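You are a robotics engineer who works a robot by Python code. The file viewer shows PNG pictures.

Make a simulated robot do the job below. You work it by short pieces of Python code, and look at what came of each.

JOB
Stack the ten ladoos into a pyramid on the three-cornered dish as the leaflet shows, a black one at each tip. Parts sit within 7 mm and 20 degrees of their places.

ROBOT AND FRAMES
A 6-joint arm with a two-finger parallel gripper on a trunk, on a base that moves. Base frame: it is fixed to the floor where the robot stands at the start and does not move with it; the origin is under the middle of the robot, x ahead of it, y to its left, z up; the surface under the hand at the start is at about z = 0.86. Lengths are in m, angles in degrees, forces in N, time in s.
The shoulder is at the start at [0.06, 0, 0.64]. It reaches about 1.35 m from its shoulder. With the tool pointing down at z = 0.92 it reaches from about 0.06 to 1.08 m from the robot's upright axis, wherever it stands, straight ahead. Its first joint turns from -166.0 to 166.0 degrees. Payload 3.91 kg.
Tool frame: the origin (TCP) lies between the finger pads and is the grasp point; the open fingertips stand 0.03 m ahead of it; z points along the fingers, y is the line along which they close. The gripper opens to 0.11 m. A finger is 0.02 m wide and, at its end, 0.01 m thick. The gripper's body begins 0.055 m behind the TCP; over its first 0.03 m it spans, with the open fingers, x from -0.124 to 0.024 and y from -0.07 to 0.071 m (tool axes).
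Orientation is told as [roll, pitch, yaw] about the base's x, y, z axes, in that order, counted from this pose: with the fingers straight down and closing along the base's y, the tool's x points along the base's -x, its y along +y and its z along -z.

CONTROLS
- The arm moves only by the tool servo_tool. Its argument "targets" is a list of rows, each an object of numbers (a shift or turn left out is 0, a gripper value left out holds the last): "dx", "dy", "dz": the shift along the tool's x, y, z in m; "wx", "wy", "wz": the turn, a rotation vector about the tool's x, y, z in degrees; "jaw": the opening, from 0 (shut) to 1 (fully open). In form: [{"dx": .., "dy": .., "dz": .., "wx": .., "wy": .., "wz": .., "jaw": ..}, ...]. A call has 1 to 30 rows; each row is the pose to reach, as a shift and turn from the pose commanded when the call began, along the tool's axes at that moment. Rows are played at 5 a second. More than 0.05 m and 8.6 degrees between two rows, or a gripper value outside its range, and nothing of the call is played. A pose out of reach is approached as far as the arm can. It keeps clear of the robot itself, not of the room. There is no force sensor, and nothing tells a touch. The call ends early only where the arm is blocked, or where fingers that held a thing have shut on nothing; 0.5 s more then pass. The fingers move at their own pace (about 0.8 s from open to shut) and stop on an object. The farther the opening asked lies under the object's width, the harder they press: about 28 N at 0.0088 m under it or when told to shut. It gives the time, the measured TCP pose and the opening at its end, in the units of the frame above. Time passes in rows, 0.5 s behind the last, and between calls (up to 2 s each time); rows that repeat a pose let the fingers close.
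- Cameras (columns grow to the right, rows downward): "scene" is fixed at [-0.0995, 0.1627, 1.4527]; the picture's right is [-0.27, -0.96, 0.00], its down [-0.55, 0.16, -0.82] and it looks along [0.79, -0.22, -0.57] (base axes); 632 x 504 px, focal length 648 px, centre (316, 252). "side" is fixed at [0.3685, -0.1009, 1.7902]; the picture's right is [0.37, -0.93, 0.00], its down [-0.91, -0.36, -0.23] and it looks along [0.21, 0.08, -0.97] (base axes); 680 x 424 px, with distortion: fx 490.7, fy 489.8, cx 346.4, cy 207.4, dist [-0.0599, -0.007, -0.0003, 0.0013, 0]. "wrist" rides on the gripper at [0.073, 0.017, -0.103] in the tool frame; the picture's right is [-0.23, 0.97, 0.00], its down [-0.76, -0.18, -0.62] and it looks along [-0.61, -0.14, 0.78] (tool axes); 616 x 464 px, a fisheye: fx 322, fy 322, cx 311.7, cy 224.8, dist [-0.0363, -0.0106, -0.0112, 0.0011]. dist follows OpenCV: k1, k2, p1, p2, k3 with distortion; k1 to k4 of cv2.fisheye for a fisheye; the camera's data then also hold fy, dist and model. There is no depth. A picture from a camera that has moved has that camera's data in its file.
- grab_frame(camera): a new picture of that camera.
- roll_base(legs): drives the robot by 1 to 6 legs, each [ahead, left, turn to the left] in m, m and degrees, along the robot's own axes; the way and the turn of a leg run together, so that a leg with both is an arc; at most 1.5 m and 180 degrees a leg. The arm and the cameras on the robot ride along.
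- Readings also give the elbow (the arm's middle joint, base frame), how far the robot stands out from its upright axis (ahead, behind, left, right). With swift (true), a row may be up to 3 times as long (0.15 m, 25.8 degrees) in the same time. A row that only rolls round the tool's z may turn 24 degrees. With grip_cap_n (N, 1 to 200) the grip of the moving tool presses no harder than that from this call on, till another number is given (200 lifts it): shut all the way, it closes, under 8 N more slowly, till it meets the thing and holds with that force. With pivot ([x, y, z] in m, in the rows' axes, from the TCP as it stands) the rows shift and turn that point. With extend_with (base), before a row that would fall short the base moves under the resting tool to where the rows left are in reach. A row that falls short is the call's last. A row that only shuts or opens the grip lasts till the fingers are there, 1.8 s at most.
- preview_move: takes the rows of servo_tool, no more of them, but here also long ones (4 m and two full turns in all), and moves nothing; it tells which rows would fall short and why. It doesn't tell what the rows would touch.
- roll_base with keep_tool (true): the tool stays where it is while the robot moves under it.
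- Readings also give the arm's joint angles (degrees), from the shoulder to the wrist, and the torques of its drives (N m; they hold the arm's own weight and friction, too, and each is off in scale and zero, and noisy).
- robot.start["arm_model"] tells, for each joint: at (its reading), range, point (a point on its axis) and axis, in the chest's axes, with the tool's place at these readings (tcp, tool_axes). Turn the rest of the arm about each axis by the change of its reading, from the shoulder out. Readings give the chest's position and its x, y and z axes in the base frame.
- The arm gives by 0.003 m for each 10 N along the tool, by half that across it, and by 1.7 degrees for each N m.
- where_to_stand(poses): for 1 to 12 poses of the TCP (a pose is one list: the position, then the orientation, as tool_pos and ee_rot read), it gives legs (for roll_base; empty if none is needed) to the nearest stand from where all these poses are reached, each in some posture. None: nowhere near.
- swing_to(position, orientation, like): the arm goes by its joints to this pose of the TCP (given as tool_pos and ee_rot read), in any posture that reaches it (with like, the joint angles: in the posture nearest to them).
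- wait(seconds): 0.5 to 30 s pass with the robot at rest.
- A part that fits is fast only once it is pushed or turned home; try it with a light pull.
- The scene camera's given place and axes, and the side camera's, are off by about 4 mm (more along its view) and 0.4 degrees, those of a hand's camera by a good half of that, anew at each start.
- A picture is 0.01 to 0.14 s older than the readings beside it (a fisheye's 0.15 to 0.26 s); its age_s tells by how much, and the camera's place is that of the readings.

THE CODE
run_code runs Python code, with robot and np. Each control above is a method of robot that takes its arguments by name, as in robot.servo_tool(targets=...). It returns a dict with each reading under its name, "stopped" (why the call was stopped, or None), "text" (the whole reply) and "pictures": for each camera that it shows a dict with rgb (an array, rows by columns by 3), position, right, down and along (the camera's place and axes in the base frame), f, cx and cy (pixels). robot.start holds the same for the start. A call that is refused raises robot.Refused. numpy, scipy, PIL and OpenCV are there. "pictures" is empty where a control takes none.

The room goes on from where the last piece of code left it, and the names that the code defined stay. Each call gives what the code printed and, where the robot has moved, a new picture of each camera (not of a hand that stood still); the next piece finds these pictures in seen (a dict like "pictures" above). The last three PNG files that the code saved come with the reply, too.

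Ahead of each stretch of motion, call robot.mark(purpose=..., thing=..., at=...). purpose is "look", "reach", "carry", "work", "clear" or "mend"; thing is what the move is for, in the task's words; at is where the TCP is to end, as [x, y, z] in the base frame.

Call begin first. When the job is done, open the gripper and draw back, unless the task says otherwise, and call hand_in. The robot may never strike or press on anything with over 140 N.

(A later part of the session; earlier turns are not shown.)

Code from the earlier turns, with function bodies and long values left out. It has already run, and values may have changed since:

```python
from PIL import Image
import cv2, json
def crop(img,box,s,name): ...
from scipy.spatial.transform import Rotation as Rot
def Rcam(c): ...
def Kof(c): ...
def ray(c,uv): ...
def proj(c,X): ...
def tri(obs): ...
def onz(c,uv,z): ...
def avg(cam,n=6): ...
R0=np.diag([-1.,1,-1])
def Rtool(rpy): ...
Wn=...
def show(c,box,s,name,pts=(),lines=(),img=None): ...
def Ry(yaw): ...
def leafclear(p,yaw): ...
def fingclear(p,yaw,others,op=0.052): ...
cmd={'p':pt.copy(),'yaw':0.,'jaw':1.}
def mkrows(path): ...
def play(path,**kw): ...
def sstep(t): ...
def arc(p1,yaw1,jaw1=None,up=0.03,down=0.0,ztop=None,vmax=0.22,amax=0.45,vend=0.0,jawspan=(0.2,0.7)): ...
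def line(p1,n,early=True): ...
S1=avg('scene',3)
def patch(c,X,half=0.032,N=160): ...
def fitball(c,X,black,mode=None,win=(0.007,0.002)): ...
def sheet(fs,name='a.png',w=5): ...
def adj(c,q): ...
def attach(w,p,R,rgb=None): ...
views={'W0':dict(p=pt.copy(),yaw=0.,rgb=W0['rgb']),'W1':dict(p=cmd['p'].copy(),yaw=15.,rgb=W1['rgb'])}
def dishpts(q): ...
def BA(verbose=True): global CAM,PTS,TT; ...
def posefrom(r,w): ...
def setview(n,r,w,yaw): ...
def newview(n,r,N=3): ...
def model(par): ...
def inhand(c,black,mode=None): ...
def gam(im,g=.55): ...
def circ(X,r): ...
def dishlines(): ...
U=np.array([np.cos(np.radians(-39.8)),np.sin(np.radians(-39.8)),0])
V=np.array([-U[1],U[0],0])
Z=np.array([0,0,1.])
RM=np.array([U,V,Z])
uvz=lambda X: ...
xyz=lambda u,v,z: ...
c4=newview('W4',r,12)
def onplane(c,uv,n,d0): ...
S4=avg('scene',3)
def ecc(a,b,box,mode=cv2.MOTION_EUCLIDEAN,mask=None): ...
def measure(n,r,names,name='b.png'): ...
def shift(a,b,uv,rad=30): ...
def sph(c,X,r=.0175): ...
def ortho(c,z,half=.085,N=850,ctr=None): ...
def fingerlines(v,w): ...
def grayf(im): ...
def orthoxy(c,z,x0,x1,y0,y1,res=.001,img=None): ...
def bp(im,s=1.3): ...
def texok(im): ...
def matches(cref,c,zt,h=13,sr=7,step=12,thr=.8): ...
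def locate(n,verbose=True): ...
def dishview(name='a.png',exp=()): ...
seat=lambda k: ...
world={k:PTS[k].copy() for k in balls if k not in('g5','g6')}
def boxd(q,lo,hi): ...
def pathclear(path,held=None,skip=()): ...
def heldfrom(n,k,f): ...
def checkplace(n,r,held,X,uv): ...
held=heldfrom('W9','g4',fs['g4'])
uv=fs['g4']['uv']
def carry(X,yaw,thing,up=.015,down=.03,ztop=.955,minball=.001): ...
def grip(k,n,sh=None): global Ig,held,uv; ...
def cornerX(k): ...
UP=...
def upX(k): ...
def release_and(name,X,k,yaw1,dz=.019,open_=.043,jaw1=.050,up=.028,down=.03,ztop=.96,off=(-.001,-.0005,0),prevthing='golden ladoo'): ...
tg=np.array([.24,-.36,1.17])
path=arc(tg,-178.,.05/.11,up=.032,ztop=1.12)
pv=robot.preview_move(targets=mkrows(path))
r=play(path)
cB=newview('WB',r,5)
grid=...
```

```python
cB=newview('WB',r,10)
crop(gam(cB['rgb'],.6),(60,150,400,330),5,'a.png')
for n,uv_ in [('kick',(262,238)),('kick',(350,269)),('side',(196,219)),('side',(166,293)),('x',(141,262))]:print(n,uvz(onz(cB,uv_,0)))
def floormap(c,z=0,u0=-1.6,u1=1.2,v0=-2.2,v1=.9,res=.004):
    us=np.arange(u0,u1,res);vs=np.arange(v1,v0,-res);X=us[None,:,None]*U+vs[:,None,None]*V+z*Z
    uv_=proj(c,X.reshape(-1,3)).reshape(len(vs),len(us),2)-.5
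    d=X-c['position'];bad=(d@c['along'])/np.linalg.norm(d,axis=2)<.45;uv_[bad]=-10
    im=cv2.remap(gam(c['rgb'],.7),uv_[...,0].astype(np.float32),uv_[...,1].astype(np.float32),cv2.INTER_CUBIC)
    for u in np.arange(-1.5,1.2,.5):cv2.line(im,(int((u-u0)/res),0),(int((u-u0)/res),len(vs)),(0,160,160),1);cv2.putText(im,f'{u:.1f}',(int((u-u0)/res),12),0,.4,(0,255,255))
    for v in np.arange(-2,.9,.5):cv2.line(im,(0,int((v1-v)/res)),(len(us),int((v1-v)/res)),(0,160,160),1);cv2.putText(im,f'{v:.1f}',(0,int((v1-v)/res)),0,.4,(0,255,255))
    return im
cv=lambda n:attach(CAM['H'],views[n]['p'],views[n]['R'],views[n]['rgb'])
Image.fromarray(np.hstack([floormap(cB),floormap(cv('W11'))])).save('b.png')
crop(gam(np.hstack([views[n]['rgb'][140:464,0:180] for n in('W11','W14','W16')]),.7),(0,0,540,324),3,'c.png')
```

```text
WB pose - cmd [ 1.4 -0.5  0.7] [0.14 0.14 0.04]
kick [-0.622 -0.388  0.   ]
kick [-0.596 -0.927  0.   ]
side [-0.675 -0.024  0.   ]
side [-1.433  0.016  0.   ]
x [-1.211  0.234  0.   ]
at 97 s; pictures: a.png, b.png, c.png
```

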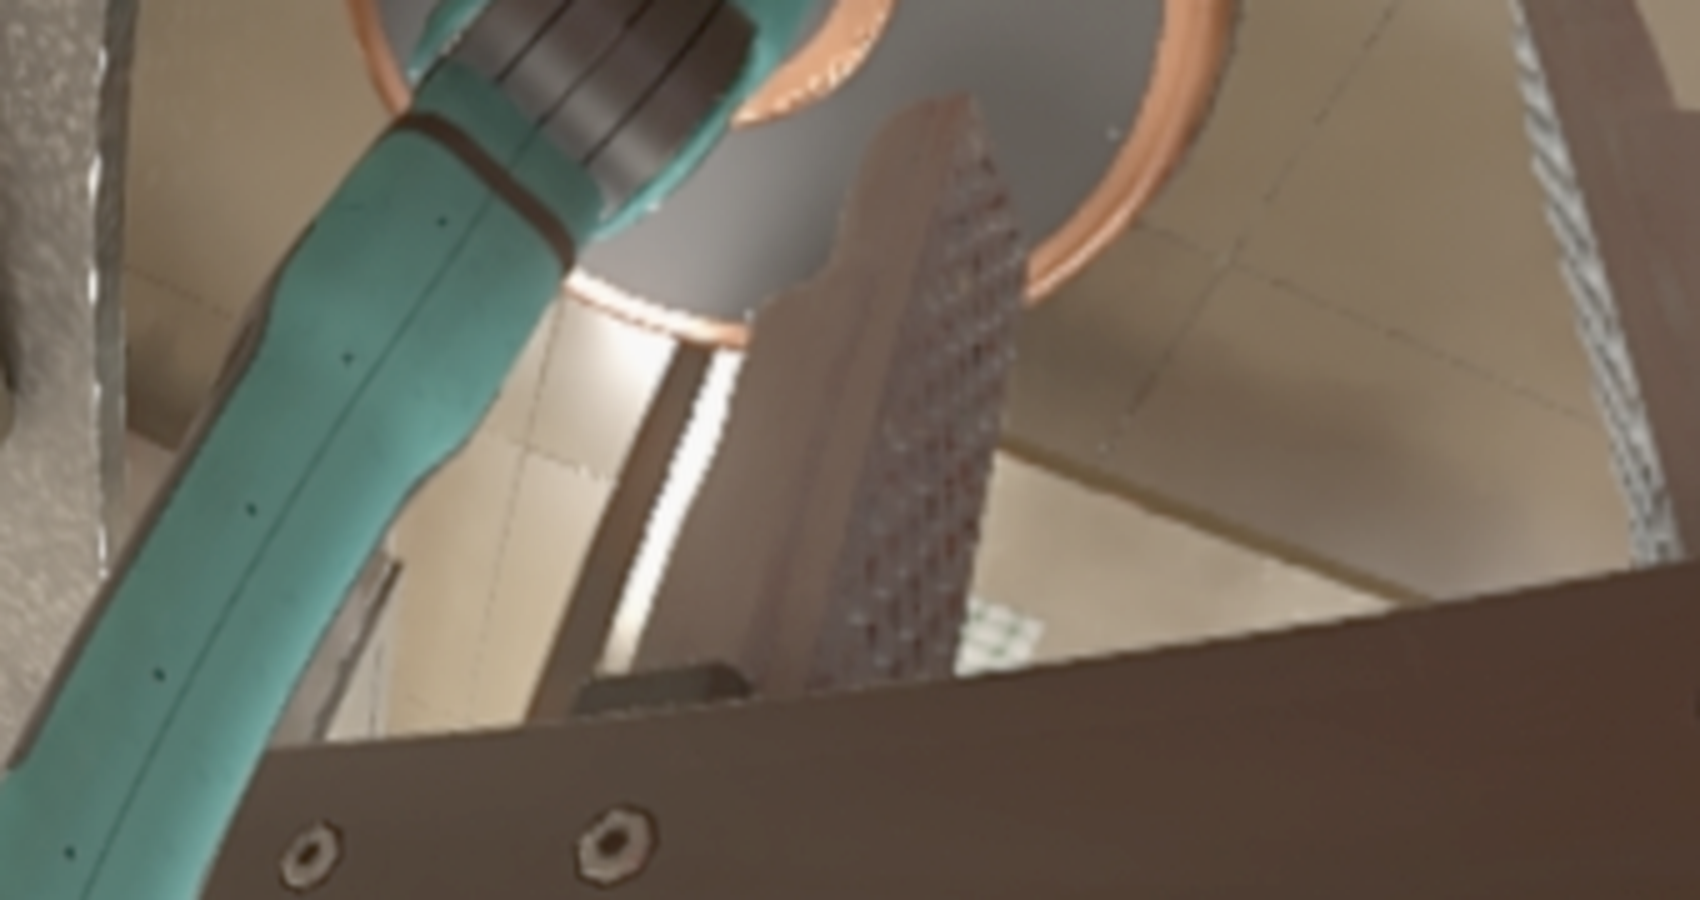

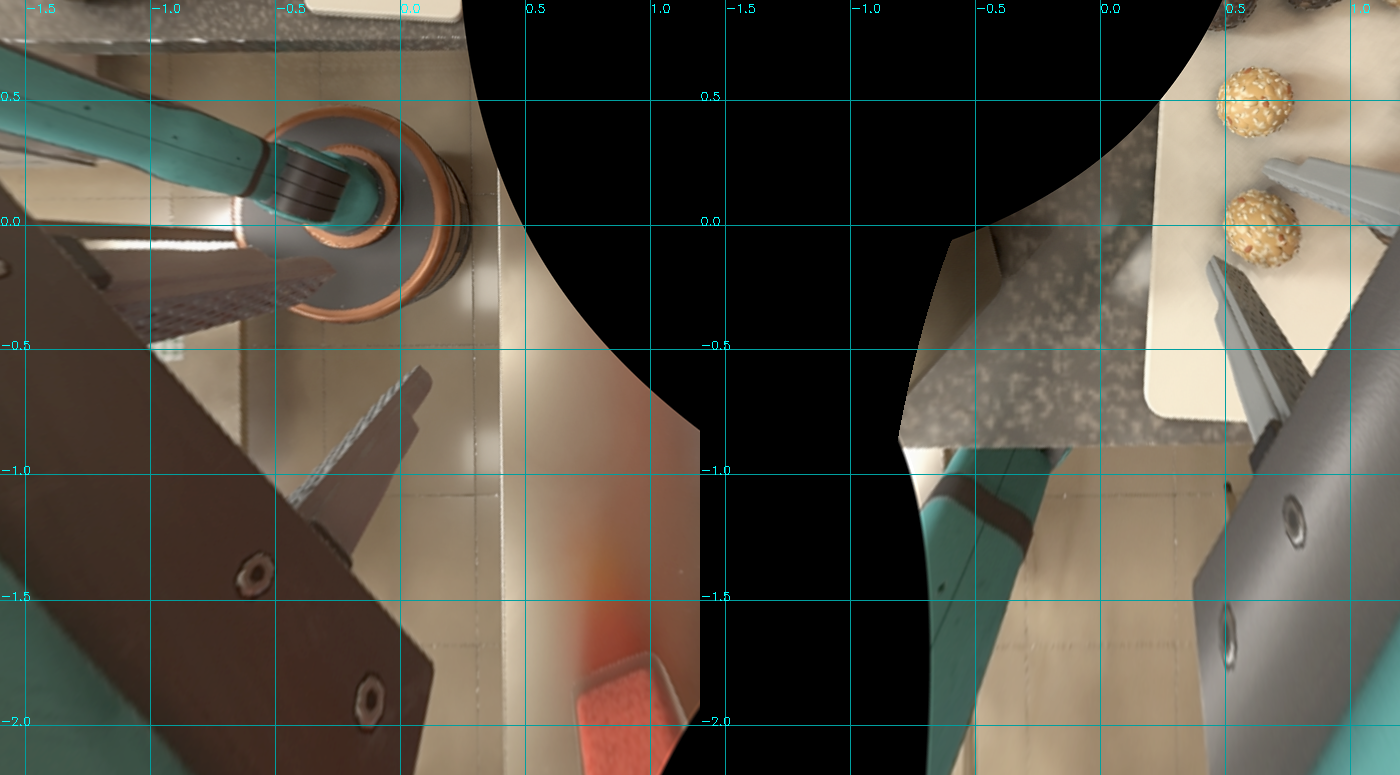

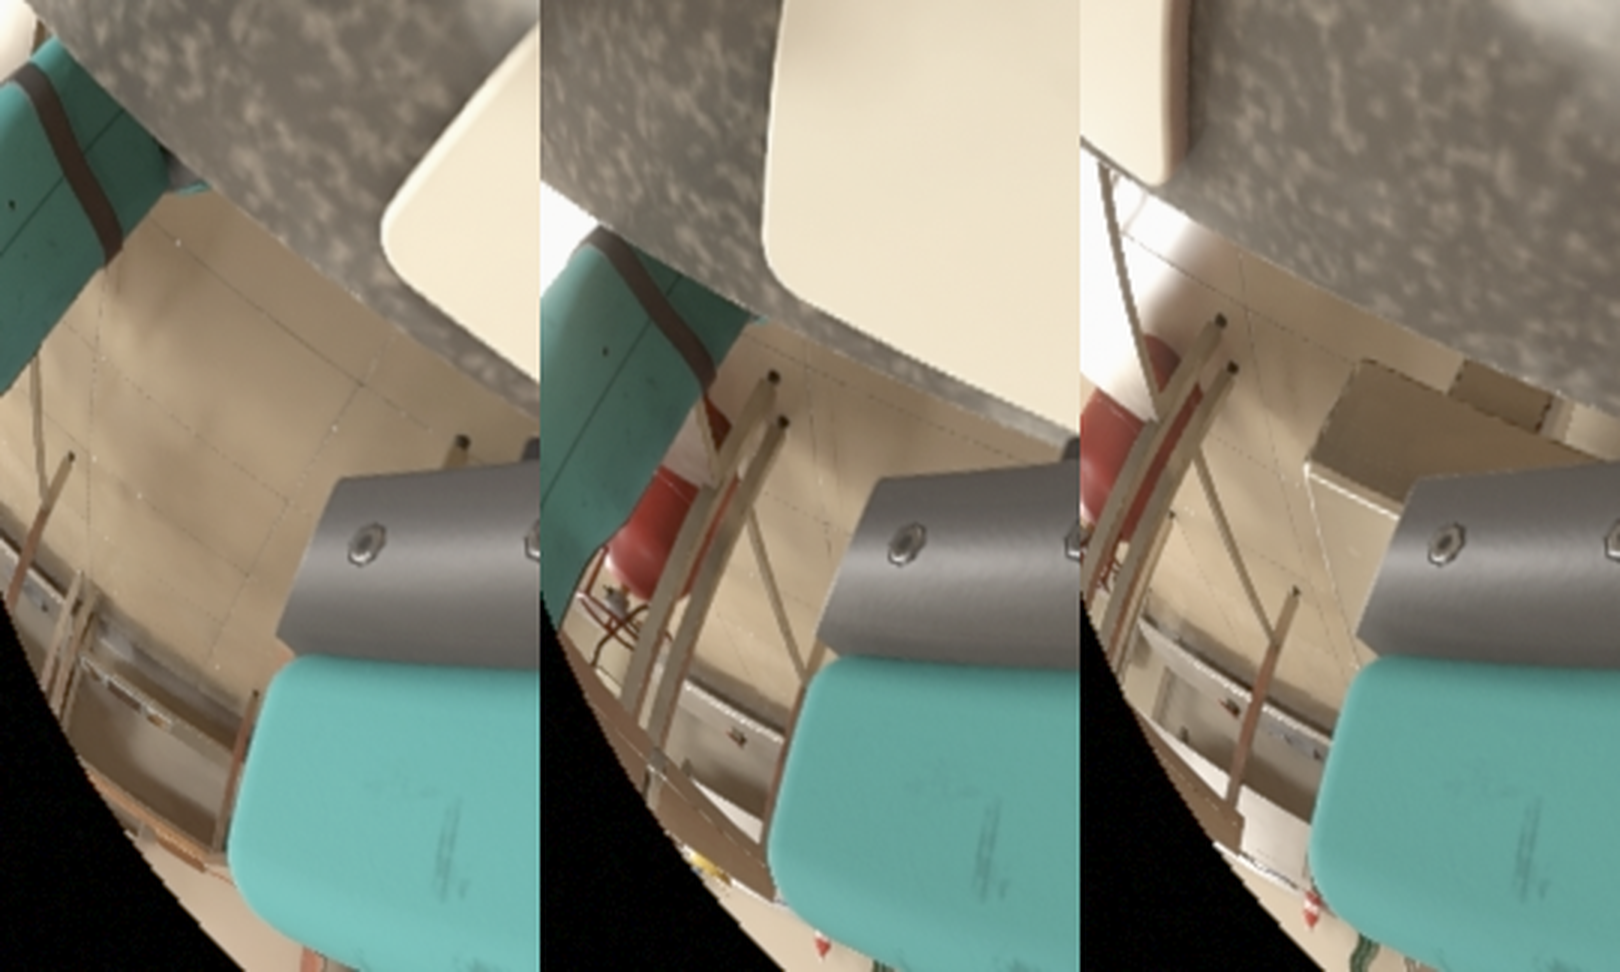

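```python
for n,vn,uv_ in [('legA','W14',(773/3-180,377/3+140)),('legB','W14',(783/3-180,423/3+140)),('legA','W16',(1221/3-360,321/3+140)),('legB','W16',(1232/3-360,369/3+140)),('steel far leg','W11',(462/3,442/3+140)),('far','W11',(72/3,457/3+140))]:print(n,uvz(onz(cv(vn),uv_,0)))
ul=-.47
print('shelf',uvz(onplane(cB,(262,238),U,ul)),uvz(onplane(cB,(260,241),U,ul)),'leg',uvz(onplane(cB,(196,219),U,ul)),uvz(onplane(cB,(166,293),U,ul)))
# arm model
am=robot.start['arm_model'];AP=np.array(am['point']);AX=np.array(am['axis']);AT=np.array(am['at'])
def FK(q):
    R=np.eye(3);t=np.zeros(3);Ts=[]
    for i in range(7):
        if np.linalg.norm(AX[i])>.5:
            Ri=Rot.from_rotvec(AX[i]/np.linalg.norm(AX[i])*np.radians(q[i]-AT[i])).as_matrix();t=t+R@(AP[i]-Ri@AP[i]);R=R@Ri
        Ts.append((R,t))
    return R@np.array(am['tcp'])+t,R@np.array(am['tool_axes']).T,Ts
CH=np.array([.0625,0,.6395])
print(FK(r['joint angles'])[0]+CH,r['tool_pos'])
def armspheres(q):
    p,R,Ts=FK(q);o=[];ap=lambda i,x:Ts[i][0]@x+Ts[i][1]
    ua=(AP[2]-AP[1])/np.linalg.norm(AP[2]-AP[1])
    for s in np.arange(0,.56,.04):o.append((*ap(1,AP[1]+ua*s),.075 if s<.1 else .06))
    for y in(-.03,0,.03):o.append((*ap(1,AP[3]+AX[3]*y),.068))
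    for s in np.arange(0,.52,.03):o.append((*ap(3,AP[5]-AX[4]*s),.065 if s>.28 else .052))
    for y in(-.02,.02):o.append((*ap(4,AP[5]+AX[5]*y),.05))
    for x,y,z,rr in HS:o.append((*(p+R@[x,y,z]),rr))
    o=np.array(o);o[:,:3]+=CH;return o
HS=[(0,0,-.14,.045)]+[(0,y,z,.03) for y in(-.04,0,.04) for z in(-.075,-.1)]+[(0,y,z,.011) for y in(-.032,.032) for z in(.021,0,-.02,-.04)]+[(-.105,y,z,.024) for y in(.03,.06) for z in(-.08,-.11)]+[(-.1,.01,-.14,.018),(-.06,0,-.14,.018),(.079,.018,-.112,.022),(.07,.015,-.145,.015)]
def showsph(c,sp,name,s=2,img=None):
    h,w=(c['rgb'] if img is None else img).shape[:2]
    show(c,(0,0,w,h),s,name,[],[sph(c,x[:3],x[3]) for x in sp if (x[:3]-c['position'])@c['along']>.2],img=img)
showsph(CAM['S'],armspheres([20.1,26.9,0,69.7,.1,82.9,-83.2]),'a.png',img=S4['rgb'])
showsph(CAM['S'],armspheres([4.1,-19.7,0,121.1,0,78.7,-18.8]),'b.png',img=S1['rgb'])
showsph(cB,armspheres(r['joint angles']),'c.png')
```

```text
legA [-0.396 -1.179  0.   ]
legB [-0.384 -1.329  0.   ]
legA [-0.394 -1.18   0.   ]
legB [-0.387 -1.333  0.   ]
steel far leg [ 0.509 -1.05  -0.   ]
far [-0.363 -2.423  0.   ]
shelf [-0.47  -0.347  0.175] [-0.47  -0.34   0.199] leg [-0.47  -0.035  0.226] [-0.47  -0.036  0.64 ]
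[ 0.23913573 -0.35853564  1.17295215] [0.2417, -0.3605, 1.1713]
at 97 s; pictures: a.png, b.png, c.png
```

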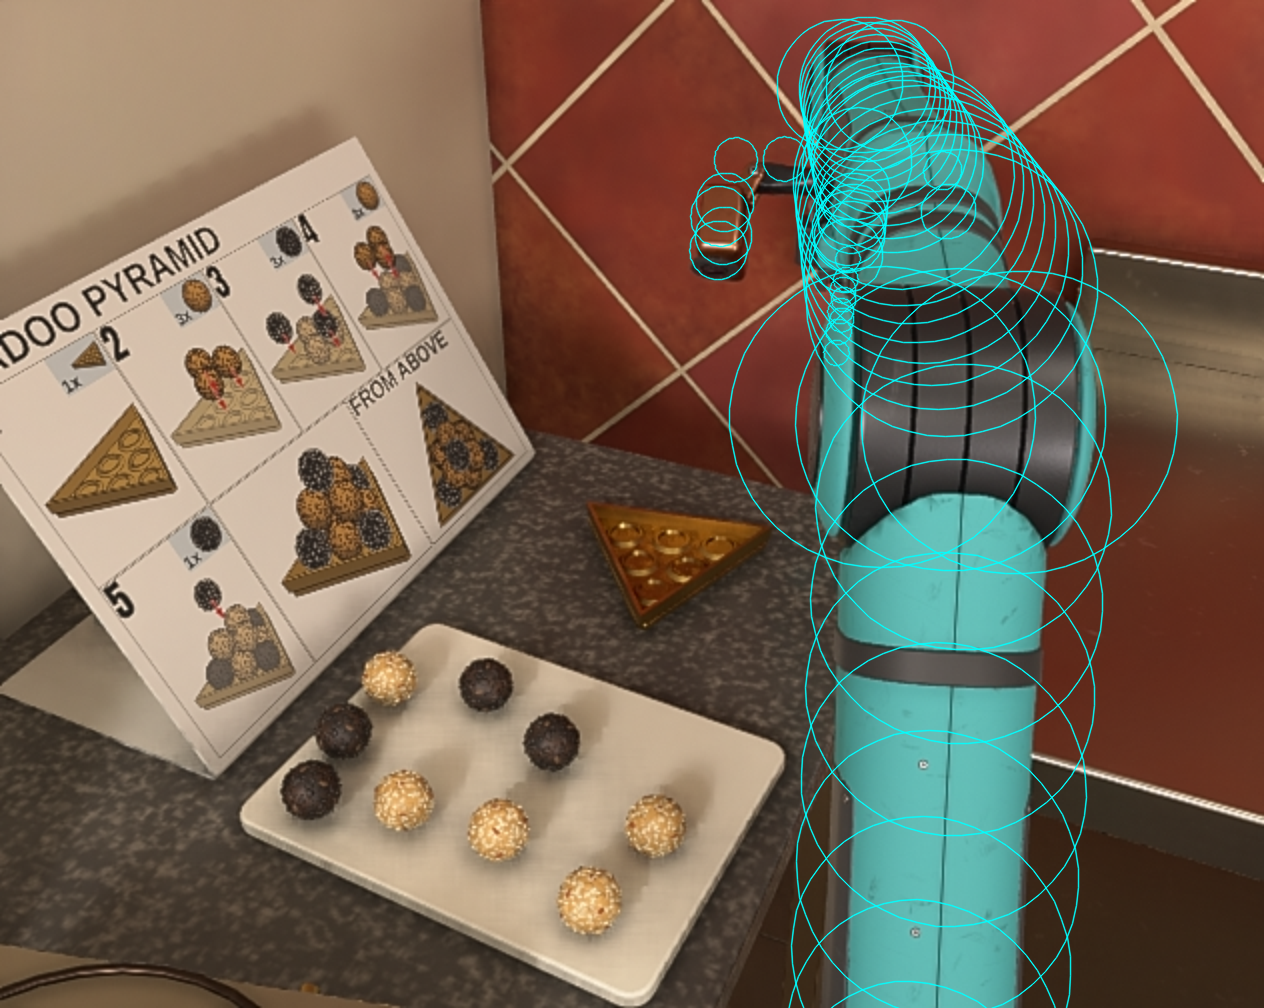

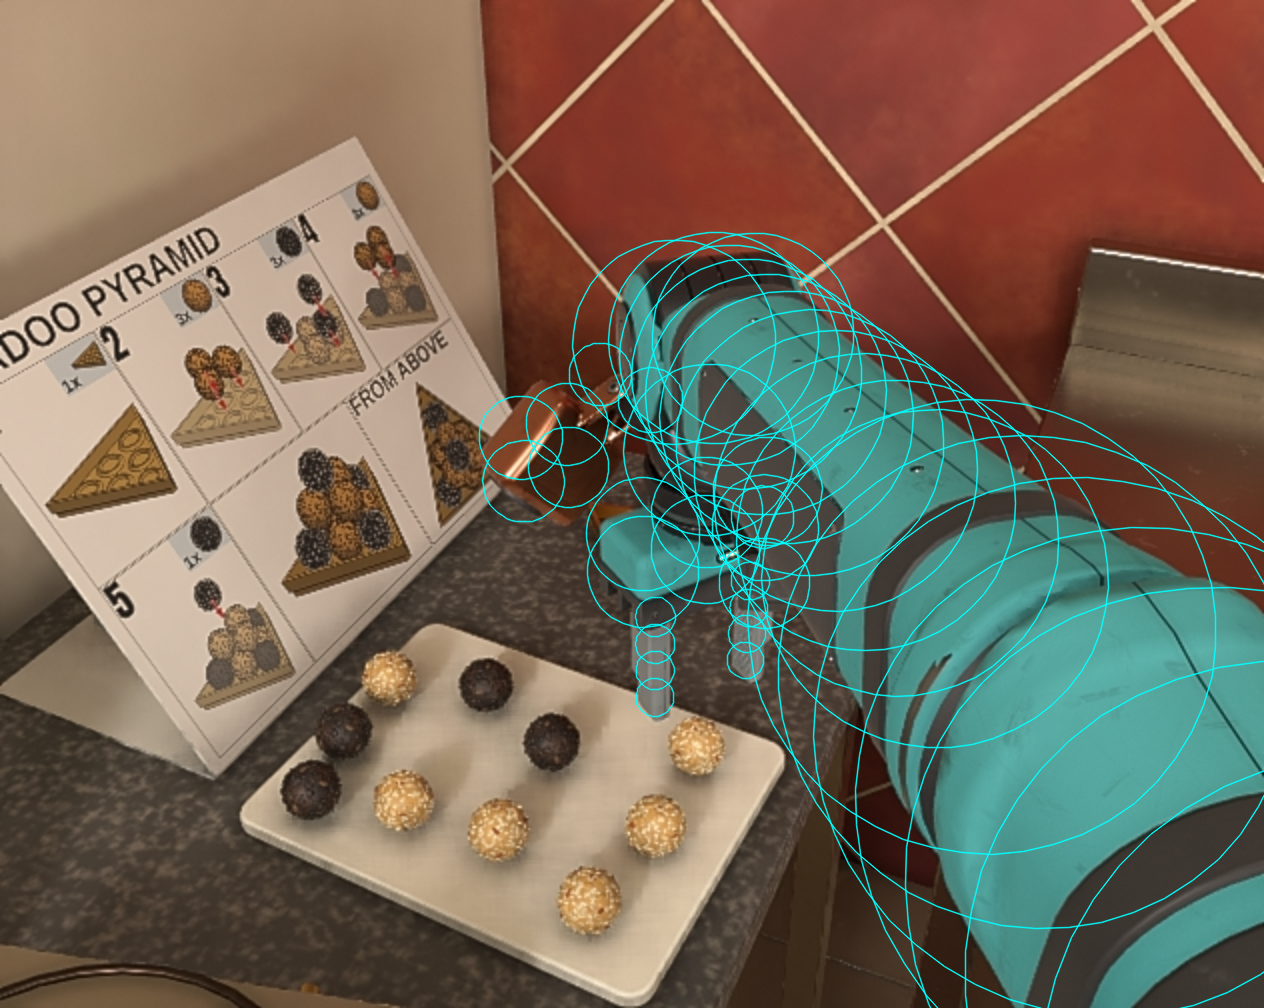

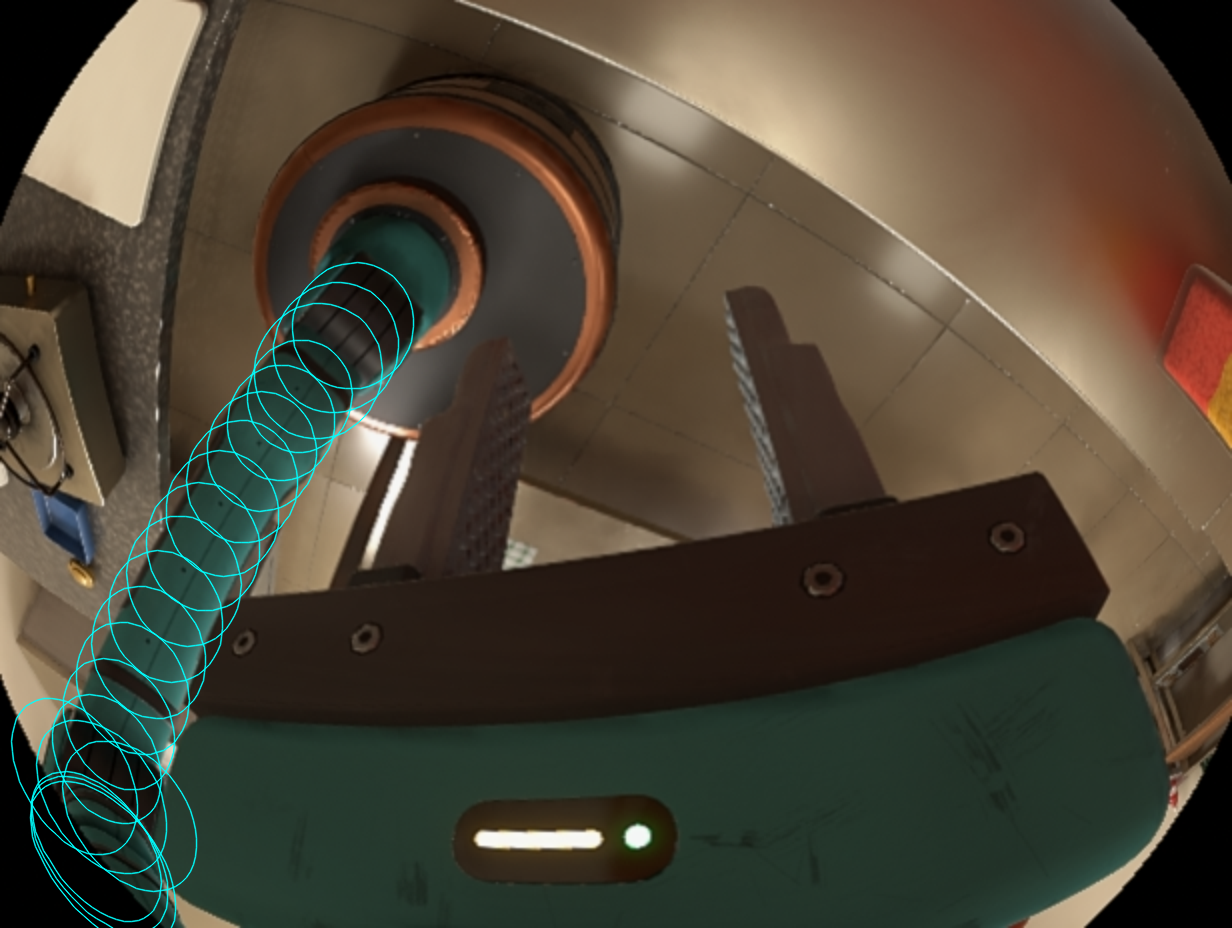

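```python
def Rz(a): return Rot.from_euler('z',a,degrees=True).as_matrix()
def pose(s):
    az,rw,zw,pitch,roll=s;R=Rz(az)@Rot.from_euler('y',-(90-pitch),degrees=True).as_matrix()@R0@Rz(roll)
    w=np.array([CH[0],0,0])+Rz(az)@[rw,0,zw];return w+R[:,2]*.205,R
def IK(s):
    az,rw,zw,pitch,roll=s;a,b=np.hypot(.0447,.5935),np.hypot(.5472,.0463);d=np.hypot(rw,zw-CH[2])
    el=np.degrees(np.arctan2(zw-CH[2],rw)+np.arccos((a*a+d*d-b*b)/(2*a*d)));q2=90-el-4.31
    q4=180-np.degrees(np.arccos((a*a+b*b-d*d)/(2*a*b)))+4.31+4.84
    return [-az,q2,0,q4,0,90+pitch-q2-q4,roll]
s0=np.array([np.degrees(np.arctan2(-.36,.24-CH[0])),np.hypot(.36,.24-CH[0]),1.375,90,0]);s0[4]=s0[0]+178
print(np.round(IK(s0),1),r['joint angles'],pose(s0)[0],np.abs(pose(s0)[1]-Ry(-178)).max())
OB={'top':([-1.2,.2,.765],[.705,.78,.84]),'things':([-1.2,.2,.84],[.0,.78,.99]),'leaf':([-1.2,.54,.84],[.68,.78,1.11]),'fleg':([.64,.23,0],[.686,.276,.8]),'rleg':([.64,.715,0],[.686,.765,.8]),'str':([-1.2,.715,.2],[.68,.76,.27]),'back':([-2,.774,0],[2,1,3]),'tile':([1.043,-2,0],[2,1,3]),
 'steel':([.45,-1.1,0],[1.05,.14,.865]),'other':([-1.5,-2.5,0],[-.375,-.01,.95]),'floor':([-3,-3,-1],[3,3,0])}
def clearance(states):
    best={}
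    for B,s in states:
        sp=armspheres(IK(s));X=(sp[:,:3]@Rz(B[2]).T+[B[0],B[1],0])@RM.T;bc=RM@[B[0],B[1],.25]
        for k,(lo,hi) in OB.items():
            d=np.linalg.norm(np.maximum(np.maximum(lo-X,X-hi),0),axis=1)-sp[:,3];m=d.min()
            if k!='floor' and lo[2]<.4:m=min(m,boxd(bc[:2],lo[:2],hi[:2])-.305)
            best[k]=min(best.get(k,9),m)
    return {k:round(float(v),3) for k,v in best.items() if v<.25}
from scipy.interpolate import PchipInterpolator
def spath(way,vmax=.21,wmax=38,ramp=.7):
    way=np.array(way,float);cost=lambda a,b:max(np.linalg.norm(a[0]-b[0])/vmax,np.degrees(Rot.from_matrix(a[1].T@b[1]).magnitude())/wmax)
    t=np.r_[0,np.cumsum([cost(pose(a),pose(b)) for a,b in zip(way,way[1:])])];f=PchipInterpolator(t,way)
    tt=np.linspace(0,t[-1],300);ps=[pose(s) for s in f(tt)];T=np.r_[0,np.cumsum([cost(a,b) for a,b in zip(ps,ps[1:])])]
    ramp=min(ramp,T[-1]);tot=T[-1]+ramp;n=int(np.ceil(tot/.2));x=np.linspace(0,tot,n+1)[1:]
    prog=np.where(x<ramp,x*x/2/ramp,np.where(x>tot-ramp,T[-1]-(tot-x)**2/2/ramp,x-ramp/2))
    return f(np.interp(prog,T,tt))
AZ=50.2
sA_=[AZ,.42,1.375,90,0];sLook=[AZ,.55,.47,22,0];sLow=[AZ,.99,.225,45,0]
Bback=np.r_[xyz(.03,-.63,0)[:2],0]
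print('swing',clearance([((0,0,0),s) for s in spath([s0,sA_])]),len(spath([s0,sA_])))
print('back',clearance([(Bback*t,sA_) for t in np.linspace(0,1,8)]))
low=spath([sA_,[AZ,.49,1.0,80,0],[AZ,.50,.7,50,0],sLook]);print('lower',clearance([(Bback,s) for s in low]),len(low),np.array([IK(s) for s in low]).min(0).round(),np.array([IK(s) for s in low]).max(0).round())
ext=spath([sLook,[AZ,.75,.29,35,0],sLow]);print('ext',clearance([(Bback,s) for s in ext]),len(ext),np.round(IK(sLow),1))
def twist(B0,B1):
    d=Rz(-B0[2])[:2,:2]@(np.array(B1[:2])-B0[:2]);th=np.radians(B1[2]-B0[2])
    k=1 if abs(th)<1e-6 else (th/2)/np.sin(th/2);return np.r_[k*Rz(-np.degrees(th)/2)[:2,:2]@d,np.degrees(th)]
def along(B0,tw,t):
    th=np.radians(tw[2])*t;k=1 if abs(th)<1e-6 else np.sin(th/2)/(th/2)
    return np.r_[B0[:2]+k*t*Rz(B0[2]+np.degrees(th)/2)[:2,:2]@tw[:2],B0[2]+tw[2]*t]
Bq=lambda u,v,h:np.r_[xyz(u,v,0)[:2],h]
for route in ([Bback,Bq(-.0,-.20,-38),Bq(-.04,.08,-62)],[Bback,Bq(.0,-.45,-20),Bq(-.02,-.1,-48),Bq(-.1,.2,-65)],[Bback,Bq(-.02,-.10,-49)]):
    print([uvz(np.r_[b[:2],0]) for b in route])
    for a,b in zip(route,route[1:]):tw=twist(a,b);print('   ',tw.round(3),clearance([(along(a,tw,t),sLow) for t in np.linspace(0,1,12)]))
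```

```text
[ 63.8 -16.5   0.   95.1   0.  101.4 114.2] [63.5, -16.5, 0.0, 94.9, 0.0, 101.8, 114.5] [ 0.24 -0.36  1.17] 3.400058012914542e-16
swing {'top': 0.077, 'things': 0.06, 'leaf': 0.075, 'back': 0.177, 'steel': 0.145, 'other': 0.07} 34
back {'top': 0.112, 'things': 0.148, 'leaf': 0.078, 'back': 0.184, 'steel': 0.115, 'other': 0.07}
lower {'top': 0.12, 'things': 0.137, 'steel': 0.115, 'other': 0.1} 24 [-50. -15.   0.  94.   0. -64.   0.] [-50.  47.   0. 137.   0. 100.   0.]
ext {'top': 0.086, 'things': 0.126, 'str': 0.129, 'back': 0.188, 'steel': 0.115, 'other': 0.1, 'floor': 0.054} 16 [-50.2  88.9   0.   49.8   0.   -3.7   0. ]
[array([ 0.03, -0.63,  0.  ]), array([ 0. , -0.2,  0. ]), array([-0.04,  0.08,  0.  ])]
    [  0.127   0.42  -38.   ] {'top': 0.054, 'things': 0.21, 'fleg': 0.1, 'rleg': -0.024, 'str': -0.024, 'back': -0.0, 'tile': 0.237, 'steel': 0.038, 'other': 0.048, 'floor': 0.054}
    [ -0.09   0.27 -24.  ] {'top': 0.054, 'things': 0.165, 'leaf': 0.226, 'fleg': 0.024, 'rleg': 0.001, 'str': 0.007, 'back': 0.003, 'tile': -0.011, 'steel': 0.04, 'other': 0.029, 'floor': 0.054}
[array([ 0.03, -0.63,  0.  ]), array([-0.  , -0.45,  0.  ]), array([-0.02, -0.1 ,  0.  ]), array([-0.1,  0.2,  0. ])]
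    [  0.064   0.172 -20.   ] {'top': 0.093, 'things': 0.214, 'fleg': 0.249, 'rleg': 0.164, 'str': 0.017, 'back': 0.076, 'steel': 0.094, 'other': 0.07, 'floor': 0.054}
    [  0.016   0.354 -28.   ] {'top': 0.054, 'leaf': 0.249, 'fleg': 0.051, 'rleg': -0.024, 'str': -0.024, 'back': 0.029, 'tile': 0.115, 'steel': 0.023, 'other': 0.037, 'floor': 0.054}
    [ -0.163   0.265 -17.   ] {'top': 0.048, 'things': 0.124, 'leaf': 0.169, 'fleg': 0.051, 'rleg': 0.115, 'str': 0.118, 'back': 0.034, 'tile': 0.021, 'steel': 0.03, 'other': 0.004, 'floor': 0.054}
[array([ 0.03, -0.63,  0.  ]), array([-0.02, -0.1 ,  0.  ])]
    [  0.094   0.541 -49.   ] {'top': 0.054, 'things': 0.209, 'fleg': 0.038, 'rleg': -0.022, 'str': -0.024, 'back': 0.019, 'tile': 0.102, 'steel': 0.021, 'other': 0.015, 'floor': 0.054}
at 97 s; pictures: none, as the robot has not moved
```

```python
from scipy.optimize import minimize
def armspheres(q):
    p,R,Ts=FK(q);o=[];ap=lambda i,x:Ts[i][0]@x+Ts[i][1]
    ua=(AP[2]-AP[1])/np.linalg.norm(AP[2]-AP[1])
    for s in np.arange(0,.56,.03):o.append((*ap(1,AP[1]+ua*s),.075 if s<.1 else .056))
    for y in(-.01,.01):o.append((*ap(1,AP[3]+AX[3]*y),.068))
    for s in np.arange(0,.52,.03):o.append((*ap(3,AP[5]-AX[4]*s),.06 if s>.28 else .05))
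    for y in(-.012,.012):o.append((*ap(4,AP[5]+AX[5]*y),.05))
    for x,y,z,rr in HS:o.append((*(p+R@[x,y,z]),rr))
    o=np.array(o);o[:,:3]+=CH;return o
OB['steel']=([.45,-1.1,.79],[1.05,.14,.865]);OB['sleg']=([.462,.08,0],[.51,.128,.8]);OB['sshelf']=([.462,-1.1,.14],[1.05,.128,.3])
LO=np.array([v[0] for k,v in OB.items() if k not in('floor','top')]);HI=np.array([v[1] for k,v in OB.items() if k not in('floor','top')])
def fastclear(sp,B):
    X=(sp[:,:3]@Rz(B[2]).T+[B[0],B[1],0])@RM.T;bc=(RM@[B[0],B[1],0])[:2]
    d=(np.linalg.norm(np.maximum(np.maximum(LO[:,None]-X,X-HI[:,None]),0),axis=2)-sp[:,3]).min(1)
    b=(np.linalg.norm(np.maximum(np.maximum(LO[:,:2]-bc,bc-HI[:,:2]),0),axis=1)-.305)[LO[:,2]<.4]
    return np.r_[d,b]
def optroute(sl,Bend):
    sp=armspheres(IK(sl))
    def rt(x):return [Bback,Bq(x[0],x[1],x[2]*100),Bq(x[3],x[4],x[5]*100),Bend]
    def f(x):
        R_=rt(x);d=np.concatenate([fastclear(sp,along(a,twist(a,b),t)) for a,b in zip(R_,R_[1:]) for t in np.linspace(0,1,10)]);return np.log(np.exp(-d/.008).sum())*.008
    s=minimize(f,[0,-.40,-.22,-.02,-.08,-.46],method='BFGS',options=dict(maxiter=40));R_=rt(s.x);print(sl,np.round(IK(sl),1),s.x.round(3))
    for a,b in zip(R_,R_[1:]):tw=twist(a,b);print('   ',tw.round(3),{k:v for k,v in clearance([(along(a,tw,t),sl) for t in np.linspace(0,1,15)]).items() if v<.1})
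    return R_
optroute([AZ,.86,.15,15,0],Bq(-.05,.12,-63))
optroute([AZ,.80,.115,8,90],Bq(-.05,.12,-63))
optroute([AZ,.80,.115,8,-90],Bq(-.05,.12,-63))
```

```text
[50.2, 0.86, 0.15, 15, 0] [-50.2  86.5   0.   69.5   0.  -51.    0. ] [ 0.048 -0.554 -0.168  0.013  0.033 -0.532]
    [  0.055   0.056 -16.79 ] {'floor': 0.027, 'sleg': 0.093}
    [  0.015   0.598 -36.404] {'top': 0.035, 'fleg': 0.058, 'rleg': 0.046, 'str': 0.049, 'back': 0.073, 'tile': 0.076, 'other': 0.052, 'floor': 0.027, 'sleg': 0.045}
    [-0.087  0.063 -9.806] {'top': 0.035, 'fleg': 0.058, 'back': 0.073, 'tile': 0.05, 'other': 0.045, 'floor': 0.027, 'sleg': 0.091}
[50.2, 0.8, 0.115, 8, 90] [-50.2  87.1   0.   75.8   0.  -64.9  90. ] [ 0.074 -0.557 -0.134  0.044  0.116 -0.561]
    [  0.077   0.038 -13.423] {'floor': 0.027, 'sshelf': 0.083}
    [  0.03    0.688 -42.714] {'top': 0.041, 'fleg': 0.078, 'rleg': 0.053, 'str': 0.089, 'back': 0.09, 'tile': 0.075, 'other': 0.065, 'floor': 0.027, 'sleg': 0.063, 'sshelf': 0.083}
    [-0.09  -0.028 -6.863] {'top': 0.041, 'fleg': 0.06, 'back': 0.09, 'tile': 0.075, 'other': 0.045, 'floor': 0.027}
[50.2, 0.8, 0.115, 8, -90] [-50.2  87.1   0.   75.8   0.  -64.9 -90. ] [ 0.085 -0.577 -0.126  0.029  0.111 -0.579]
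    [  0.075   0.014 -12.557] {'floor': 0.014, 'sshelf': 0.072}
    [ -0.      0.709 -45.314] {'top': 0.041, 'fleg': 0.063, 'rleg': 0.043, 'back': 0.081, 'tile': 0.073, 'other': 0.056, 'floor': 0.014, 'sleg': 0.055, 'sshelf': 0.072}
    [-0.078 -0.019 -5.129] {'top': 0.041, 'fleg': 0.057, 'rleg': 0.091, 'back': 0.081, 'tile': 0.073, 'other': 0.045, 'floor': 0.014}
at 97 s; pictures: none, as the robot has not moved
```

```python
cmd['R']=Ry(cmd['yaw']);cmd['s']=s0
def rowsP(ps,jaw):
    rows=[]
    for p,R in ps:
        d=cmd['R'].T@(p-cmd['p']);w=np.degrees(Rot.from_matrix(cmd['R'].T@R).as_rotvec())
        rows.append(dict(zip(('dx','dy','dz','wx','wy','wz','jaw'),map(float,(*d,*w,jaw)))))
    return rows
def brief(r): print('t',r['clock'],'stopped',r['stopped'],'tool',uvz(r['tool_pos']),r['ee_rot'],'w',r['width'],'q',r['joint angles'],'base',r['robot x, y, heading'],uvz([*r['robot x, y, heading'][:2],0]),'elbow',uvz(r['elbow']),'tq',r['joint torques'])
def playP(ps,jaw=None):
    jaw=cmd['jaw'] if jaw is None else jaw;rows=rowsP(ps,jaw)
    pv=robot.preview_move(targets=rows);assert 'every row' in pv['text'],pv['text']
    r=robot.servo_tool(targets=rows);cmd['p'],cmd['R']=ps[-1];cmd['jaw']=jaw;brief(r)
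    if r['stopped']:raise RuntimeError(r['text'])
    return r
def playS(ss,jaw=None):
    r=playP([pose(s) for s in ss],jaw);cmd['s']=np.array(ss[-1]);return r
sA_=[AZ,.42,1.375,90,100]
sw=spath([s0,sA_]);print(len(sw),clearance([((0,0,0),s) for s in sw]),clearance([(Bback*t,sA_) for t in np.linspace(0,1,8)]))
Bback=Bq(.05,-.62,0)
robot.mark(purpose='mend',thing='fallen golden ladoo',at=(pose(sA_)[0]+np.r_[Bback[:2],0]).tolist())
r=playS(sw)
r=robot.roll_base(legs=[[float(Bback[0]),float(Bback[1]),0.]]);brief(r);print(r['text'])
```

```text
23 {'top': 0.08, 'things': 0.064, 'leaf': 0.051, 'back': 0.244, 'other': 0.07, 'sleg': 0.164, 'sshelf': 0.157} {'top': 0.112, 'things': 0.145, 'leaf': 0.051, 'back': 0.244, 'other': 0.07, 'sleg': 0.164, 'sshelf': 0.127}
t 102.4 stopped None tool [0.049 0.463 1.17 ] [0.3, -0.1, -49.8] w 0.0495 q [-50.0, -14.8, 0.0, 93.6, -0.2, 101.0, 99.7] base [-0.0031, 0.0007, -0.1] [-0.003 -0.001  0.   ] elbow [ 0.046 -0.068  1.226] tq [-2.52, -8.48, 0.56, -20.04, 0.01, 0.01, 0.31]
t 106.0 stopped None tool [ 0.096 -0.168  1.169] [0.1, -0.1, -49.4] w 0.0495 q [-49.9, -14.8, 0.0, 93.5, -0.2, 101.1, 99.6] base [-0.3629, -0.5157, 0.2] [ 0.051 -0.628  0.   ] elbow [ 0.095 -0.699  1.225] tq [-4.18, -9.14, 0.35, -20.05, -0.2, 0.07, 0.31]
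clock: 106.0
tool_pos: [-0.0336, -0.1901, 1.1694]
ee_rot: [0.1, -0.1, -49.4]
width: 0.0495
joint angles: [-49.9, -14.8, 0.0, 93.5, -0.2, 101.1, 99.6]
joint torques: [-4.18, -9.14, 0.35, -20.05, -0.2, 0.07, 0.31]
elbow: [-0.3747, -0.5981, 1.2253]
robot x, y, heading: [-0.3629, -0.5157, 0.2]
stands out: [0.481, 0.305, 0.416, 0.305]
chest position: [-0.3048, -0.515, 0.6392]
chest axes: [[1.0, 0.0062, -0.0015], [-0.0062, 1.0, -0.0007], [0.0015, 0.0007, 1.0]]
at 106 s; pictures: scene, wrist, side
```

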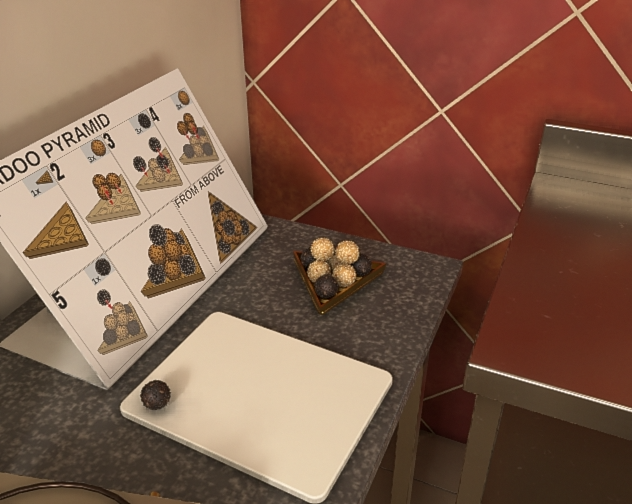

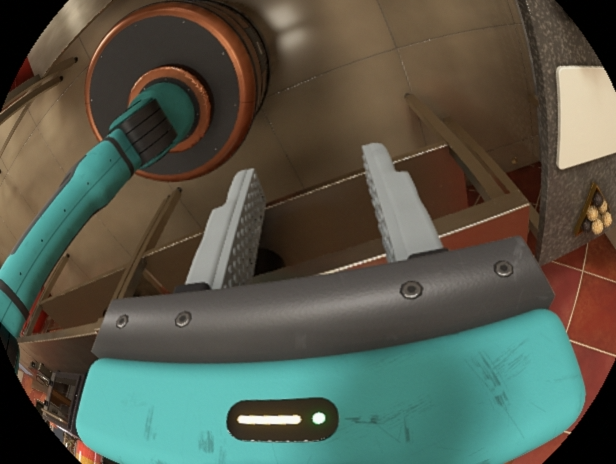

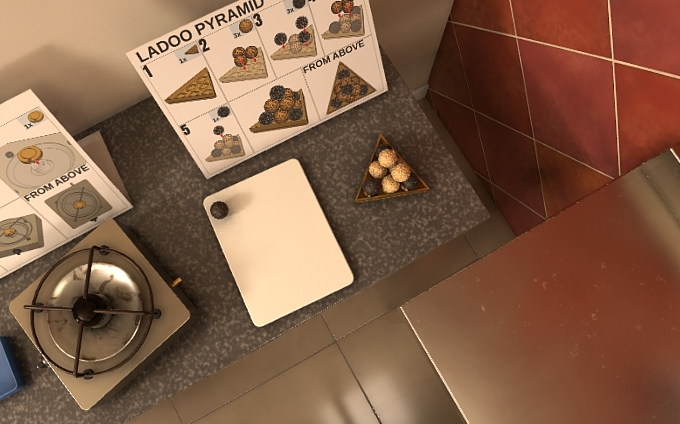

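```python
def basepose(r):
    ax=np.array(r['chest axes']);h=np.degrees(np.arctan2(ax[0][1],ax[0][0]));return np.r_[np.array(r['chest position'][:2])-(Rz(h)@[.0615,0,0])[:2],h]
def wview(r,N=5):
    w=avg('wrist',N);Rw=Rcam(w).T@Rcam(Wn);Rr=Rtool(r['ee_rot']);Rm=Rot.from_matrix([Rw,Rr]).mean().as_matrix()
    p=(np.array(r['tool_pos'])+w['position']-Rw@Wn['position'])/2;c=attach(CAM['H'],p,Rm,w['rgb']);c['tp']=p;c['tR']=Rm;return c
c=wview(r,2);print('steel leg foot',uvz(onz(c,(405,96),0)),'shelf corner',uvz(onplane(c,(447,145),U,.462)))
B=basepose(r)
sLook=[AZ,.55,.47,22,0]
low=spath([sA_,[AZ,.48,1.05,80,55],[AZ,.50,.72,50,15],sLook]);print(len(low),clearance([(B,s) for s in low]))
robot.mark(purpose='mend',thing='fallen golden ladoo',at=(pose(sLook)[0]+np.r_[B[:2],0]).tolist())
r=playS(low)
cL=wview(r,8)
def edges(lo,hi):
    import itertools;L=[]
    for ax in range(3):
        o=[i for i in range(3) if i!=ax]
        for a,b in itertools.product((lo,hi),repeat=2):
            P_=np.zeros((40,3));P_[:,ax]=np.linspace(lo[ax],hi[ax],40);P_[:,o[0]]=a[o[0]];P_[:,o[1]]=b[o[1]];L.append(P_@RM)
    return L
crop(gam(cL['rgb'],.55),(0,0,616,464),2,'a.png')
```

```text
steel leg foot [0.49  0.089 0.   ] shelf corner [0.462 0.071 0.534]
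24 {'top': 0.103, 'things': 0.143, 'other': 0.118, 'sshelf': 0.109}
t 111.8 stopped None tool [0.096 0.154 0.395] [-0.6, -68.1, 51.3] w 0.0495 q [-49.6, 46.3, 0.0, 128.9, -0.5, -63.6, -0.2] base [-0.3628, -0.5155, 0.2] [ 0.051 -0.628  0.   ] elbow [ 0.096 -0.132  1.014] tq [-2.68, -50.5, 0.12, -5.48, 0.05, -1.38, 0.35]
at 112 s; pictures: scene, wrist, side, a.png
```

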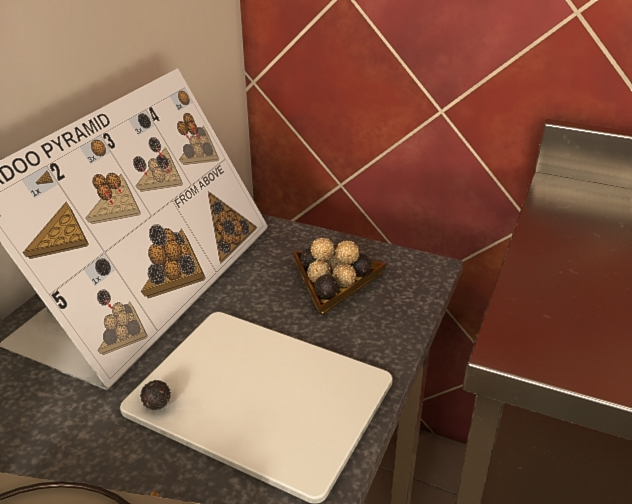

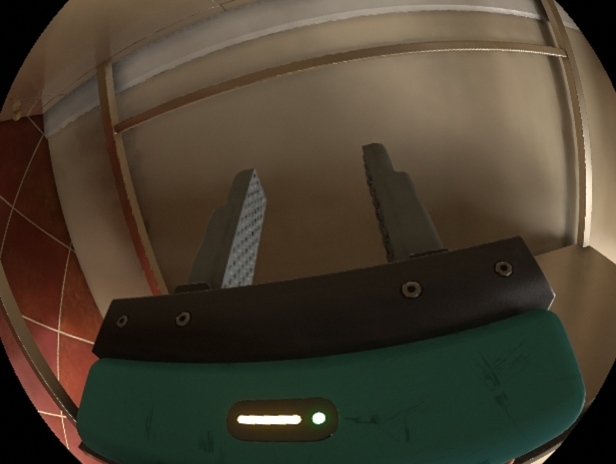

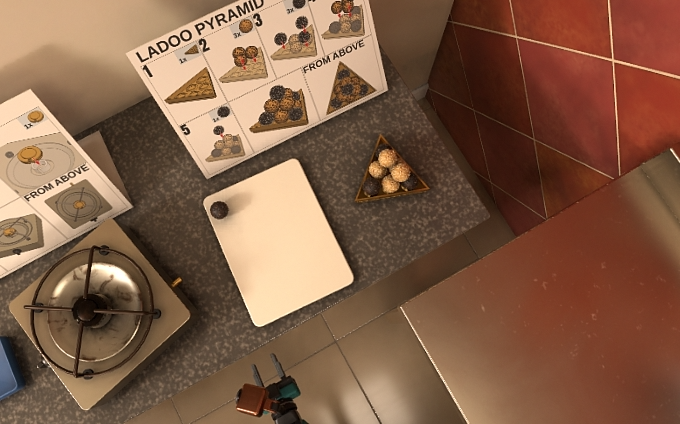

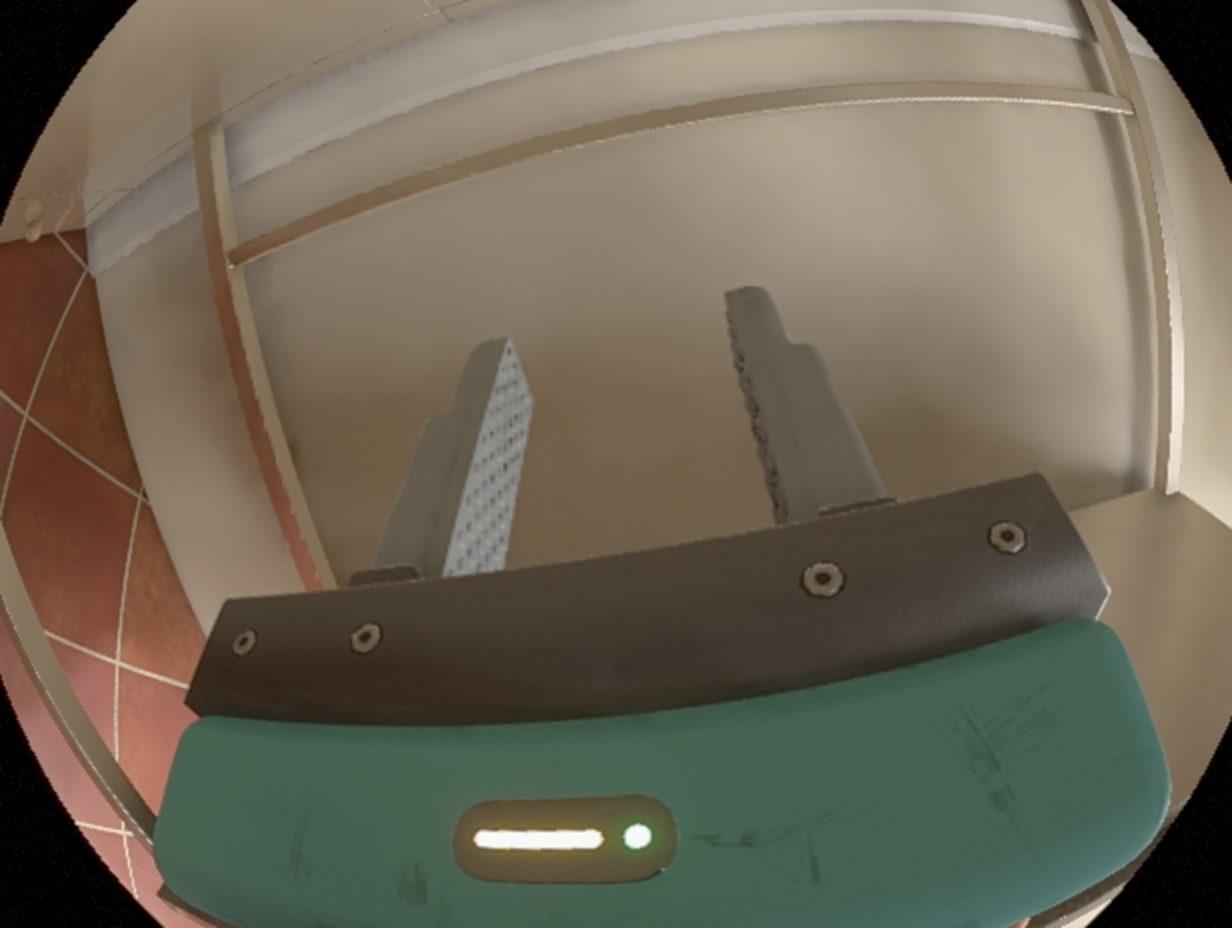

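```python
print('underside',uvz(onplane(cL,(584,246.5),V,.72)),uvz(onplane(cL,(540,255),V,.774)),'front edge',uvz(onplane(cL,(550,449),V,.206)),'right leg top',uvz(onplane(cL,(80,445),V,.206)))
print('rear leg',uvz(onz(cL,(104,63),0)),uvz(onz(cL,(97,66),0)),uvz(onz(cL,(111,61),0)),'stretcher',uvz(onplane(cL,(300,60),V,.727)),uvz(onplane(cL,(300,71),V,.727)),'ball',uvz(tri([(cL,np.array((17,109.))),(c4,np.array((276.4,111.7)))])[0]))
OB['top']=([-.8,.2,.795],[.705,.78,.84]);OB['sshelf']=([.462,-1.1,0],[1.05,.128,.8])
LO=np.array([v[0] for k,v in OB.items() if k not in('floor','top')]);HI=np.array([v[1] for k,v in OB.items() if k not in('floor','top')])
Bback=basepose(r)
sLow=[AZ,.81,.165,15,0]
route=optroute(sLow,Bq(-.045,.13,-63.5))
ext=spath([sLook,[AZ,.66,.27,18,0],sLow]);print(len(ext),clearance([(Bback,s) for s in ext]))
```

```text
underside [-0.621  0.72   0.781] [-0.461  0.774  0.793] front edge [-0.19   0.206  0.846] right leg top [0.666 0.206 0.787]
rear leg [0.651 0.738 0.   ] [0.672 0.729 0.   ] [0.634 0.752 0.   ] stretcher [0.124 0.727 0.198] [0.13  0.727 0.223] ball [ 0.981  0.598 -0.007]
[50.2, 0.81, 0.165, 15, 0] [-50.2  82.7   0.   79.    0.  -56.7   0. ] [ 0.06  -0.513 -0.164  0.025  0.098 -0.565]
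    [  0.07    0.092 -16.757] {'floor': 0.042, 'sleg': 0.098, 'sshelf': 0.097}
    [  0.001   0.625 -40.133] {'top': 0.03, 'fleg': 0.068, 'rleg': 0.052, 'str': 0.055, 'back': 0.088, 'tile': 0.072, 'steel': 0.086, 'other': 0.057, 'floor': 0.042, 'sleg': 0.059, 'sshelf': 0.059}
    [-0.077  0.006 -6.966] {'top': 0.03, 'fleg': 0.059, 'back': 0.089, 'tile': 0.072, 'other': 0.053, 'floor': 0.042}
14 {'top': 0.107, 'things': 0.142, 'other': 0.118, 'floor': 0.042, 'sshelf': 0.109}
at 112 s; pictures: none, as the robot has not moved
```

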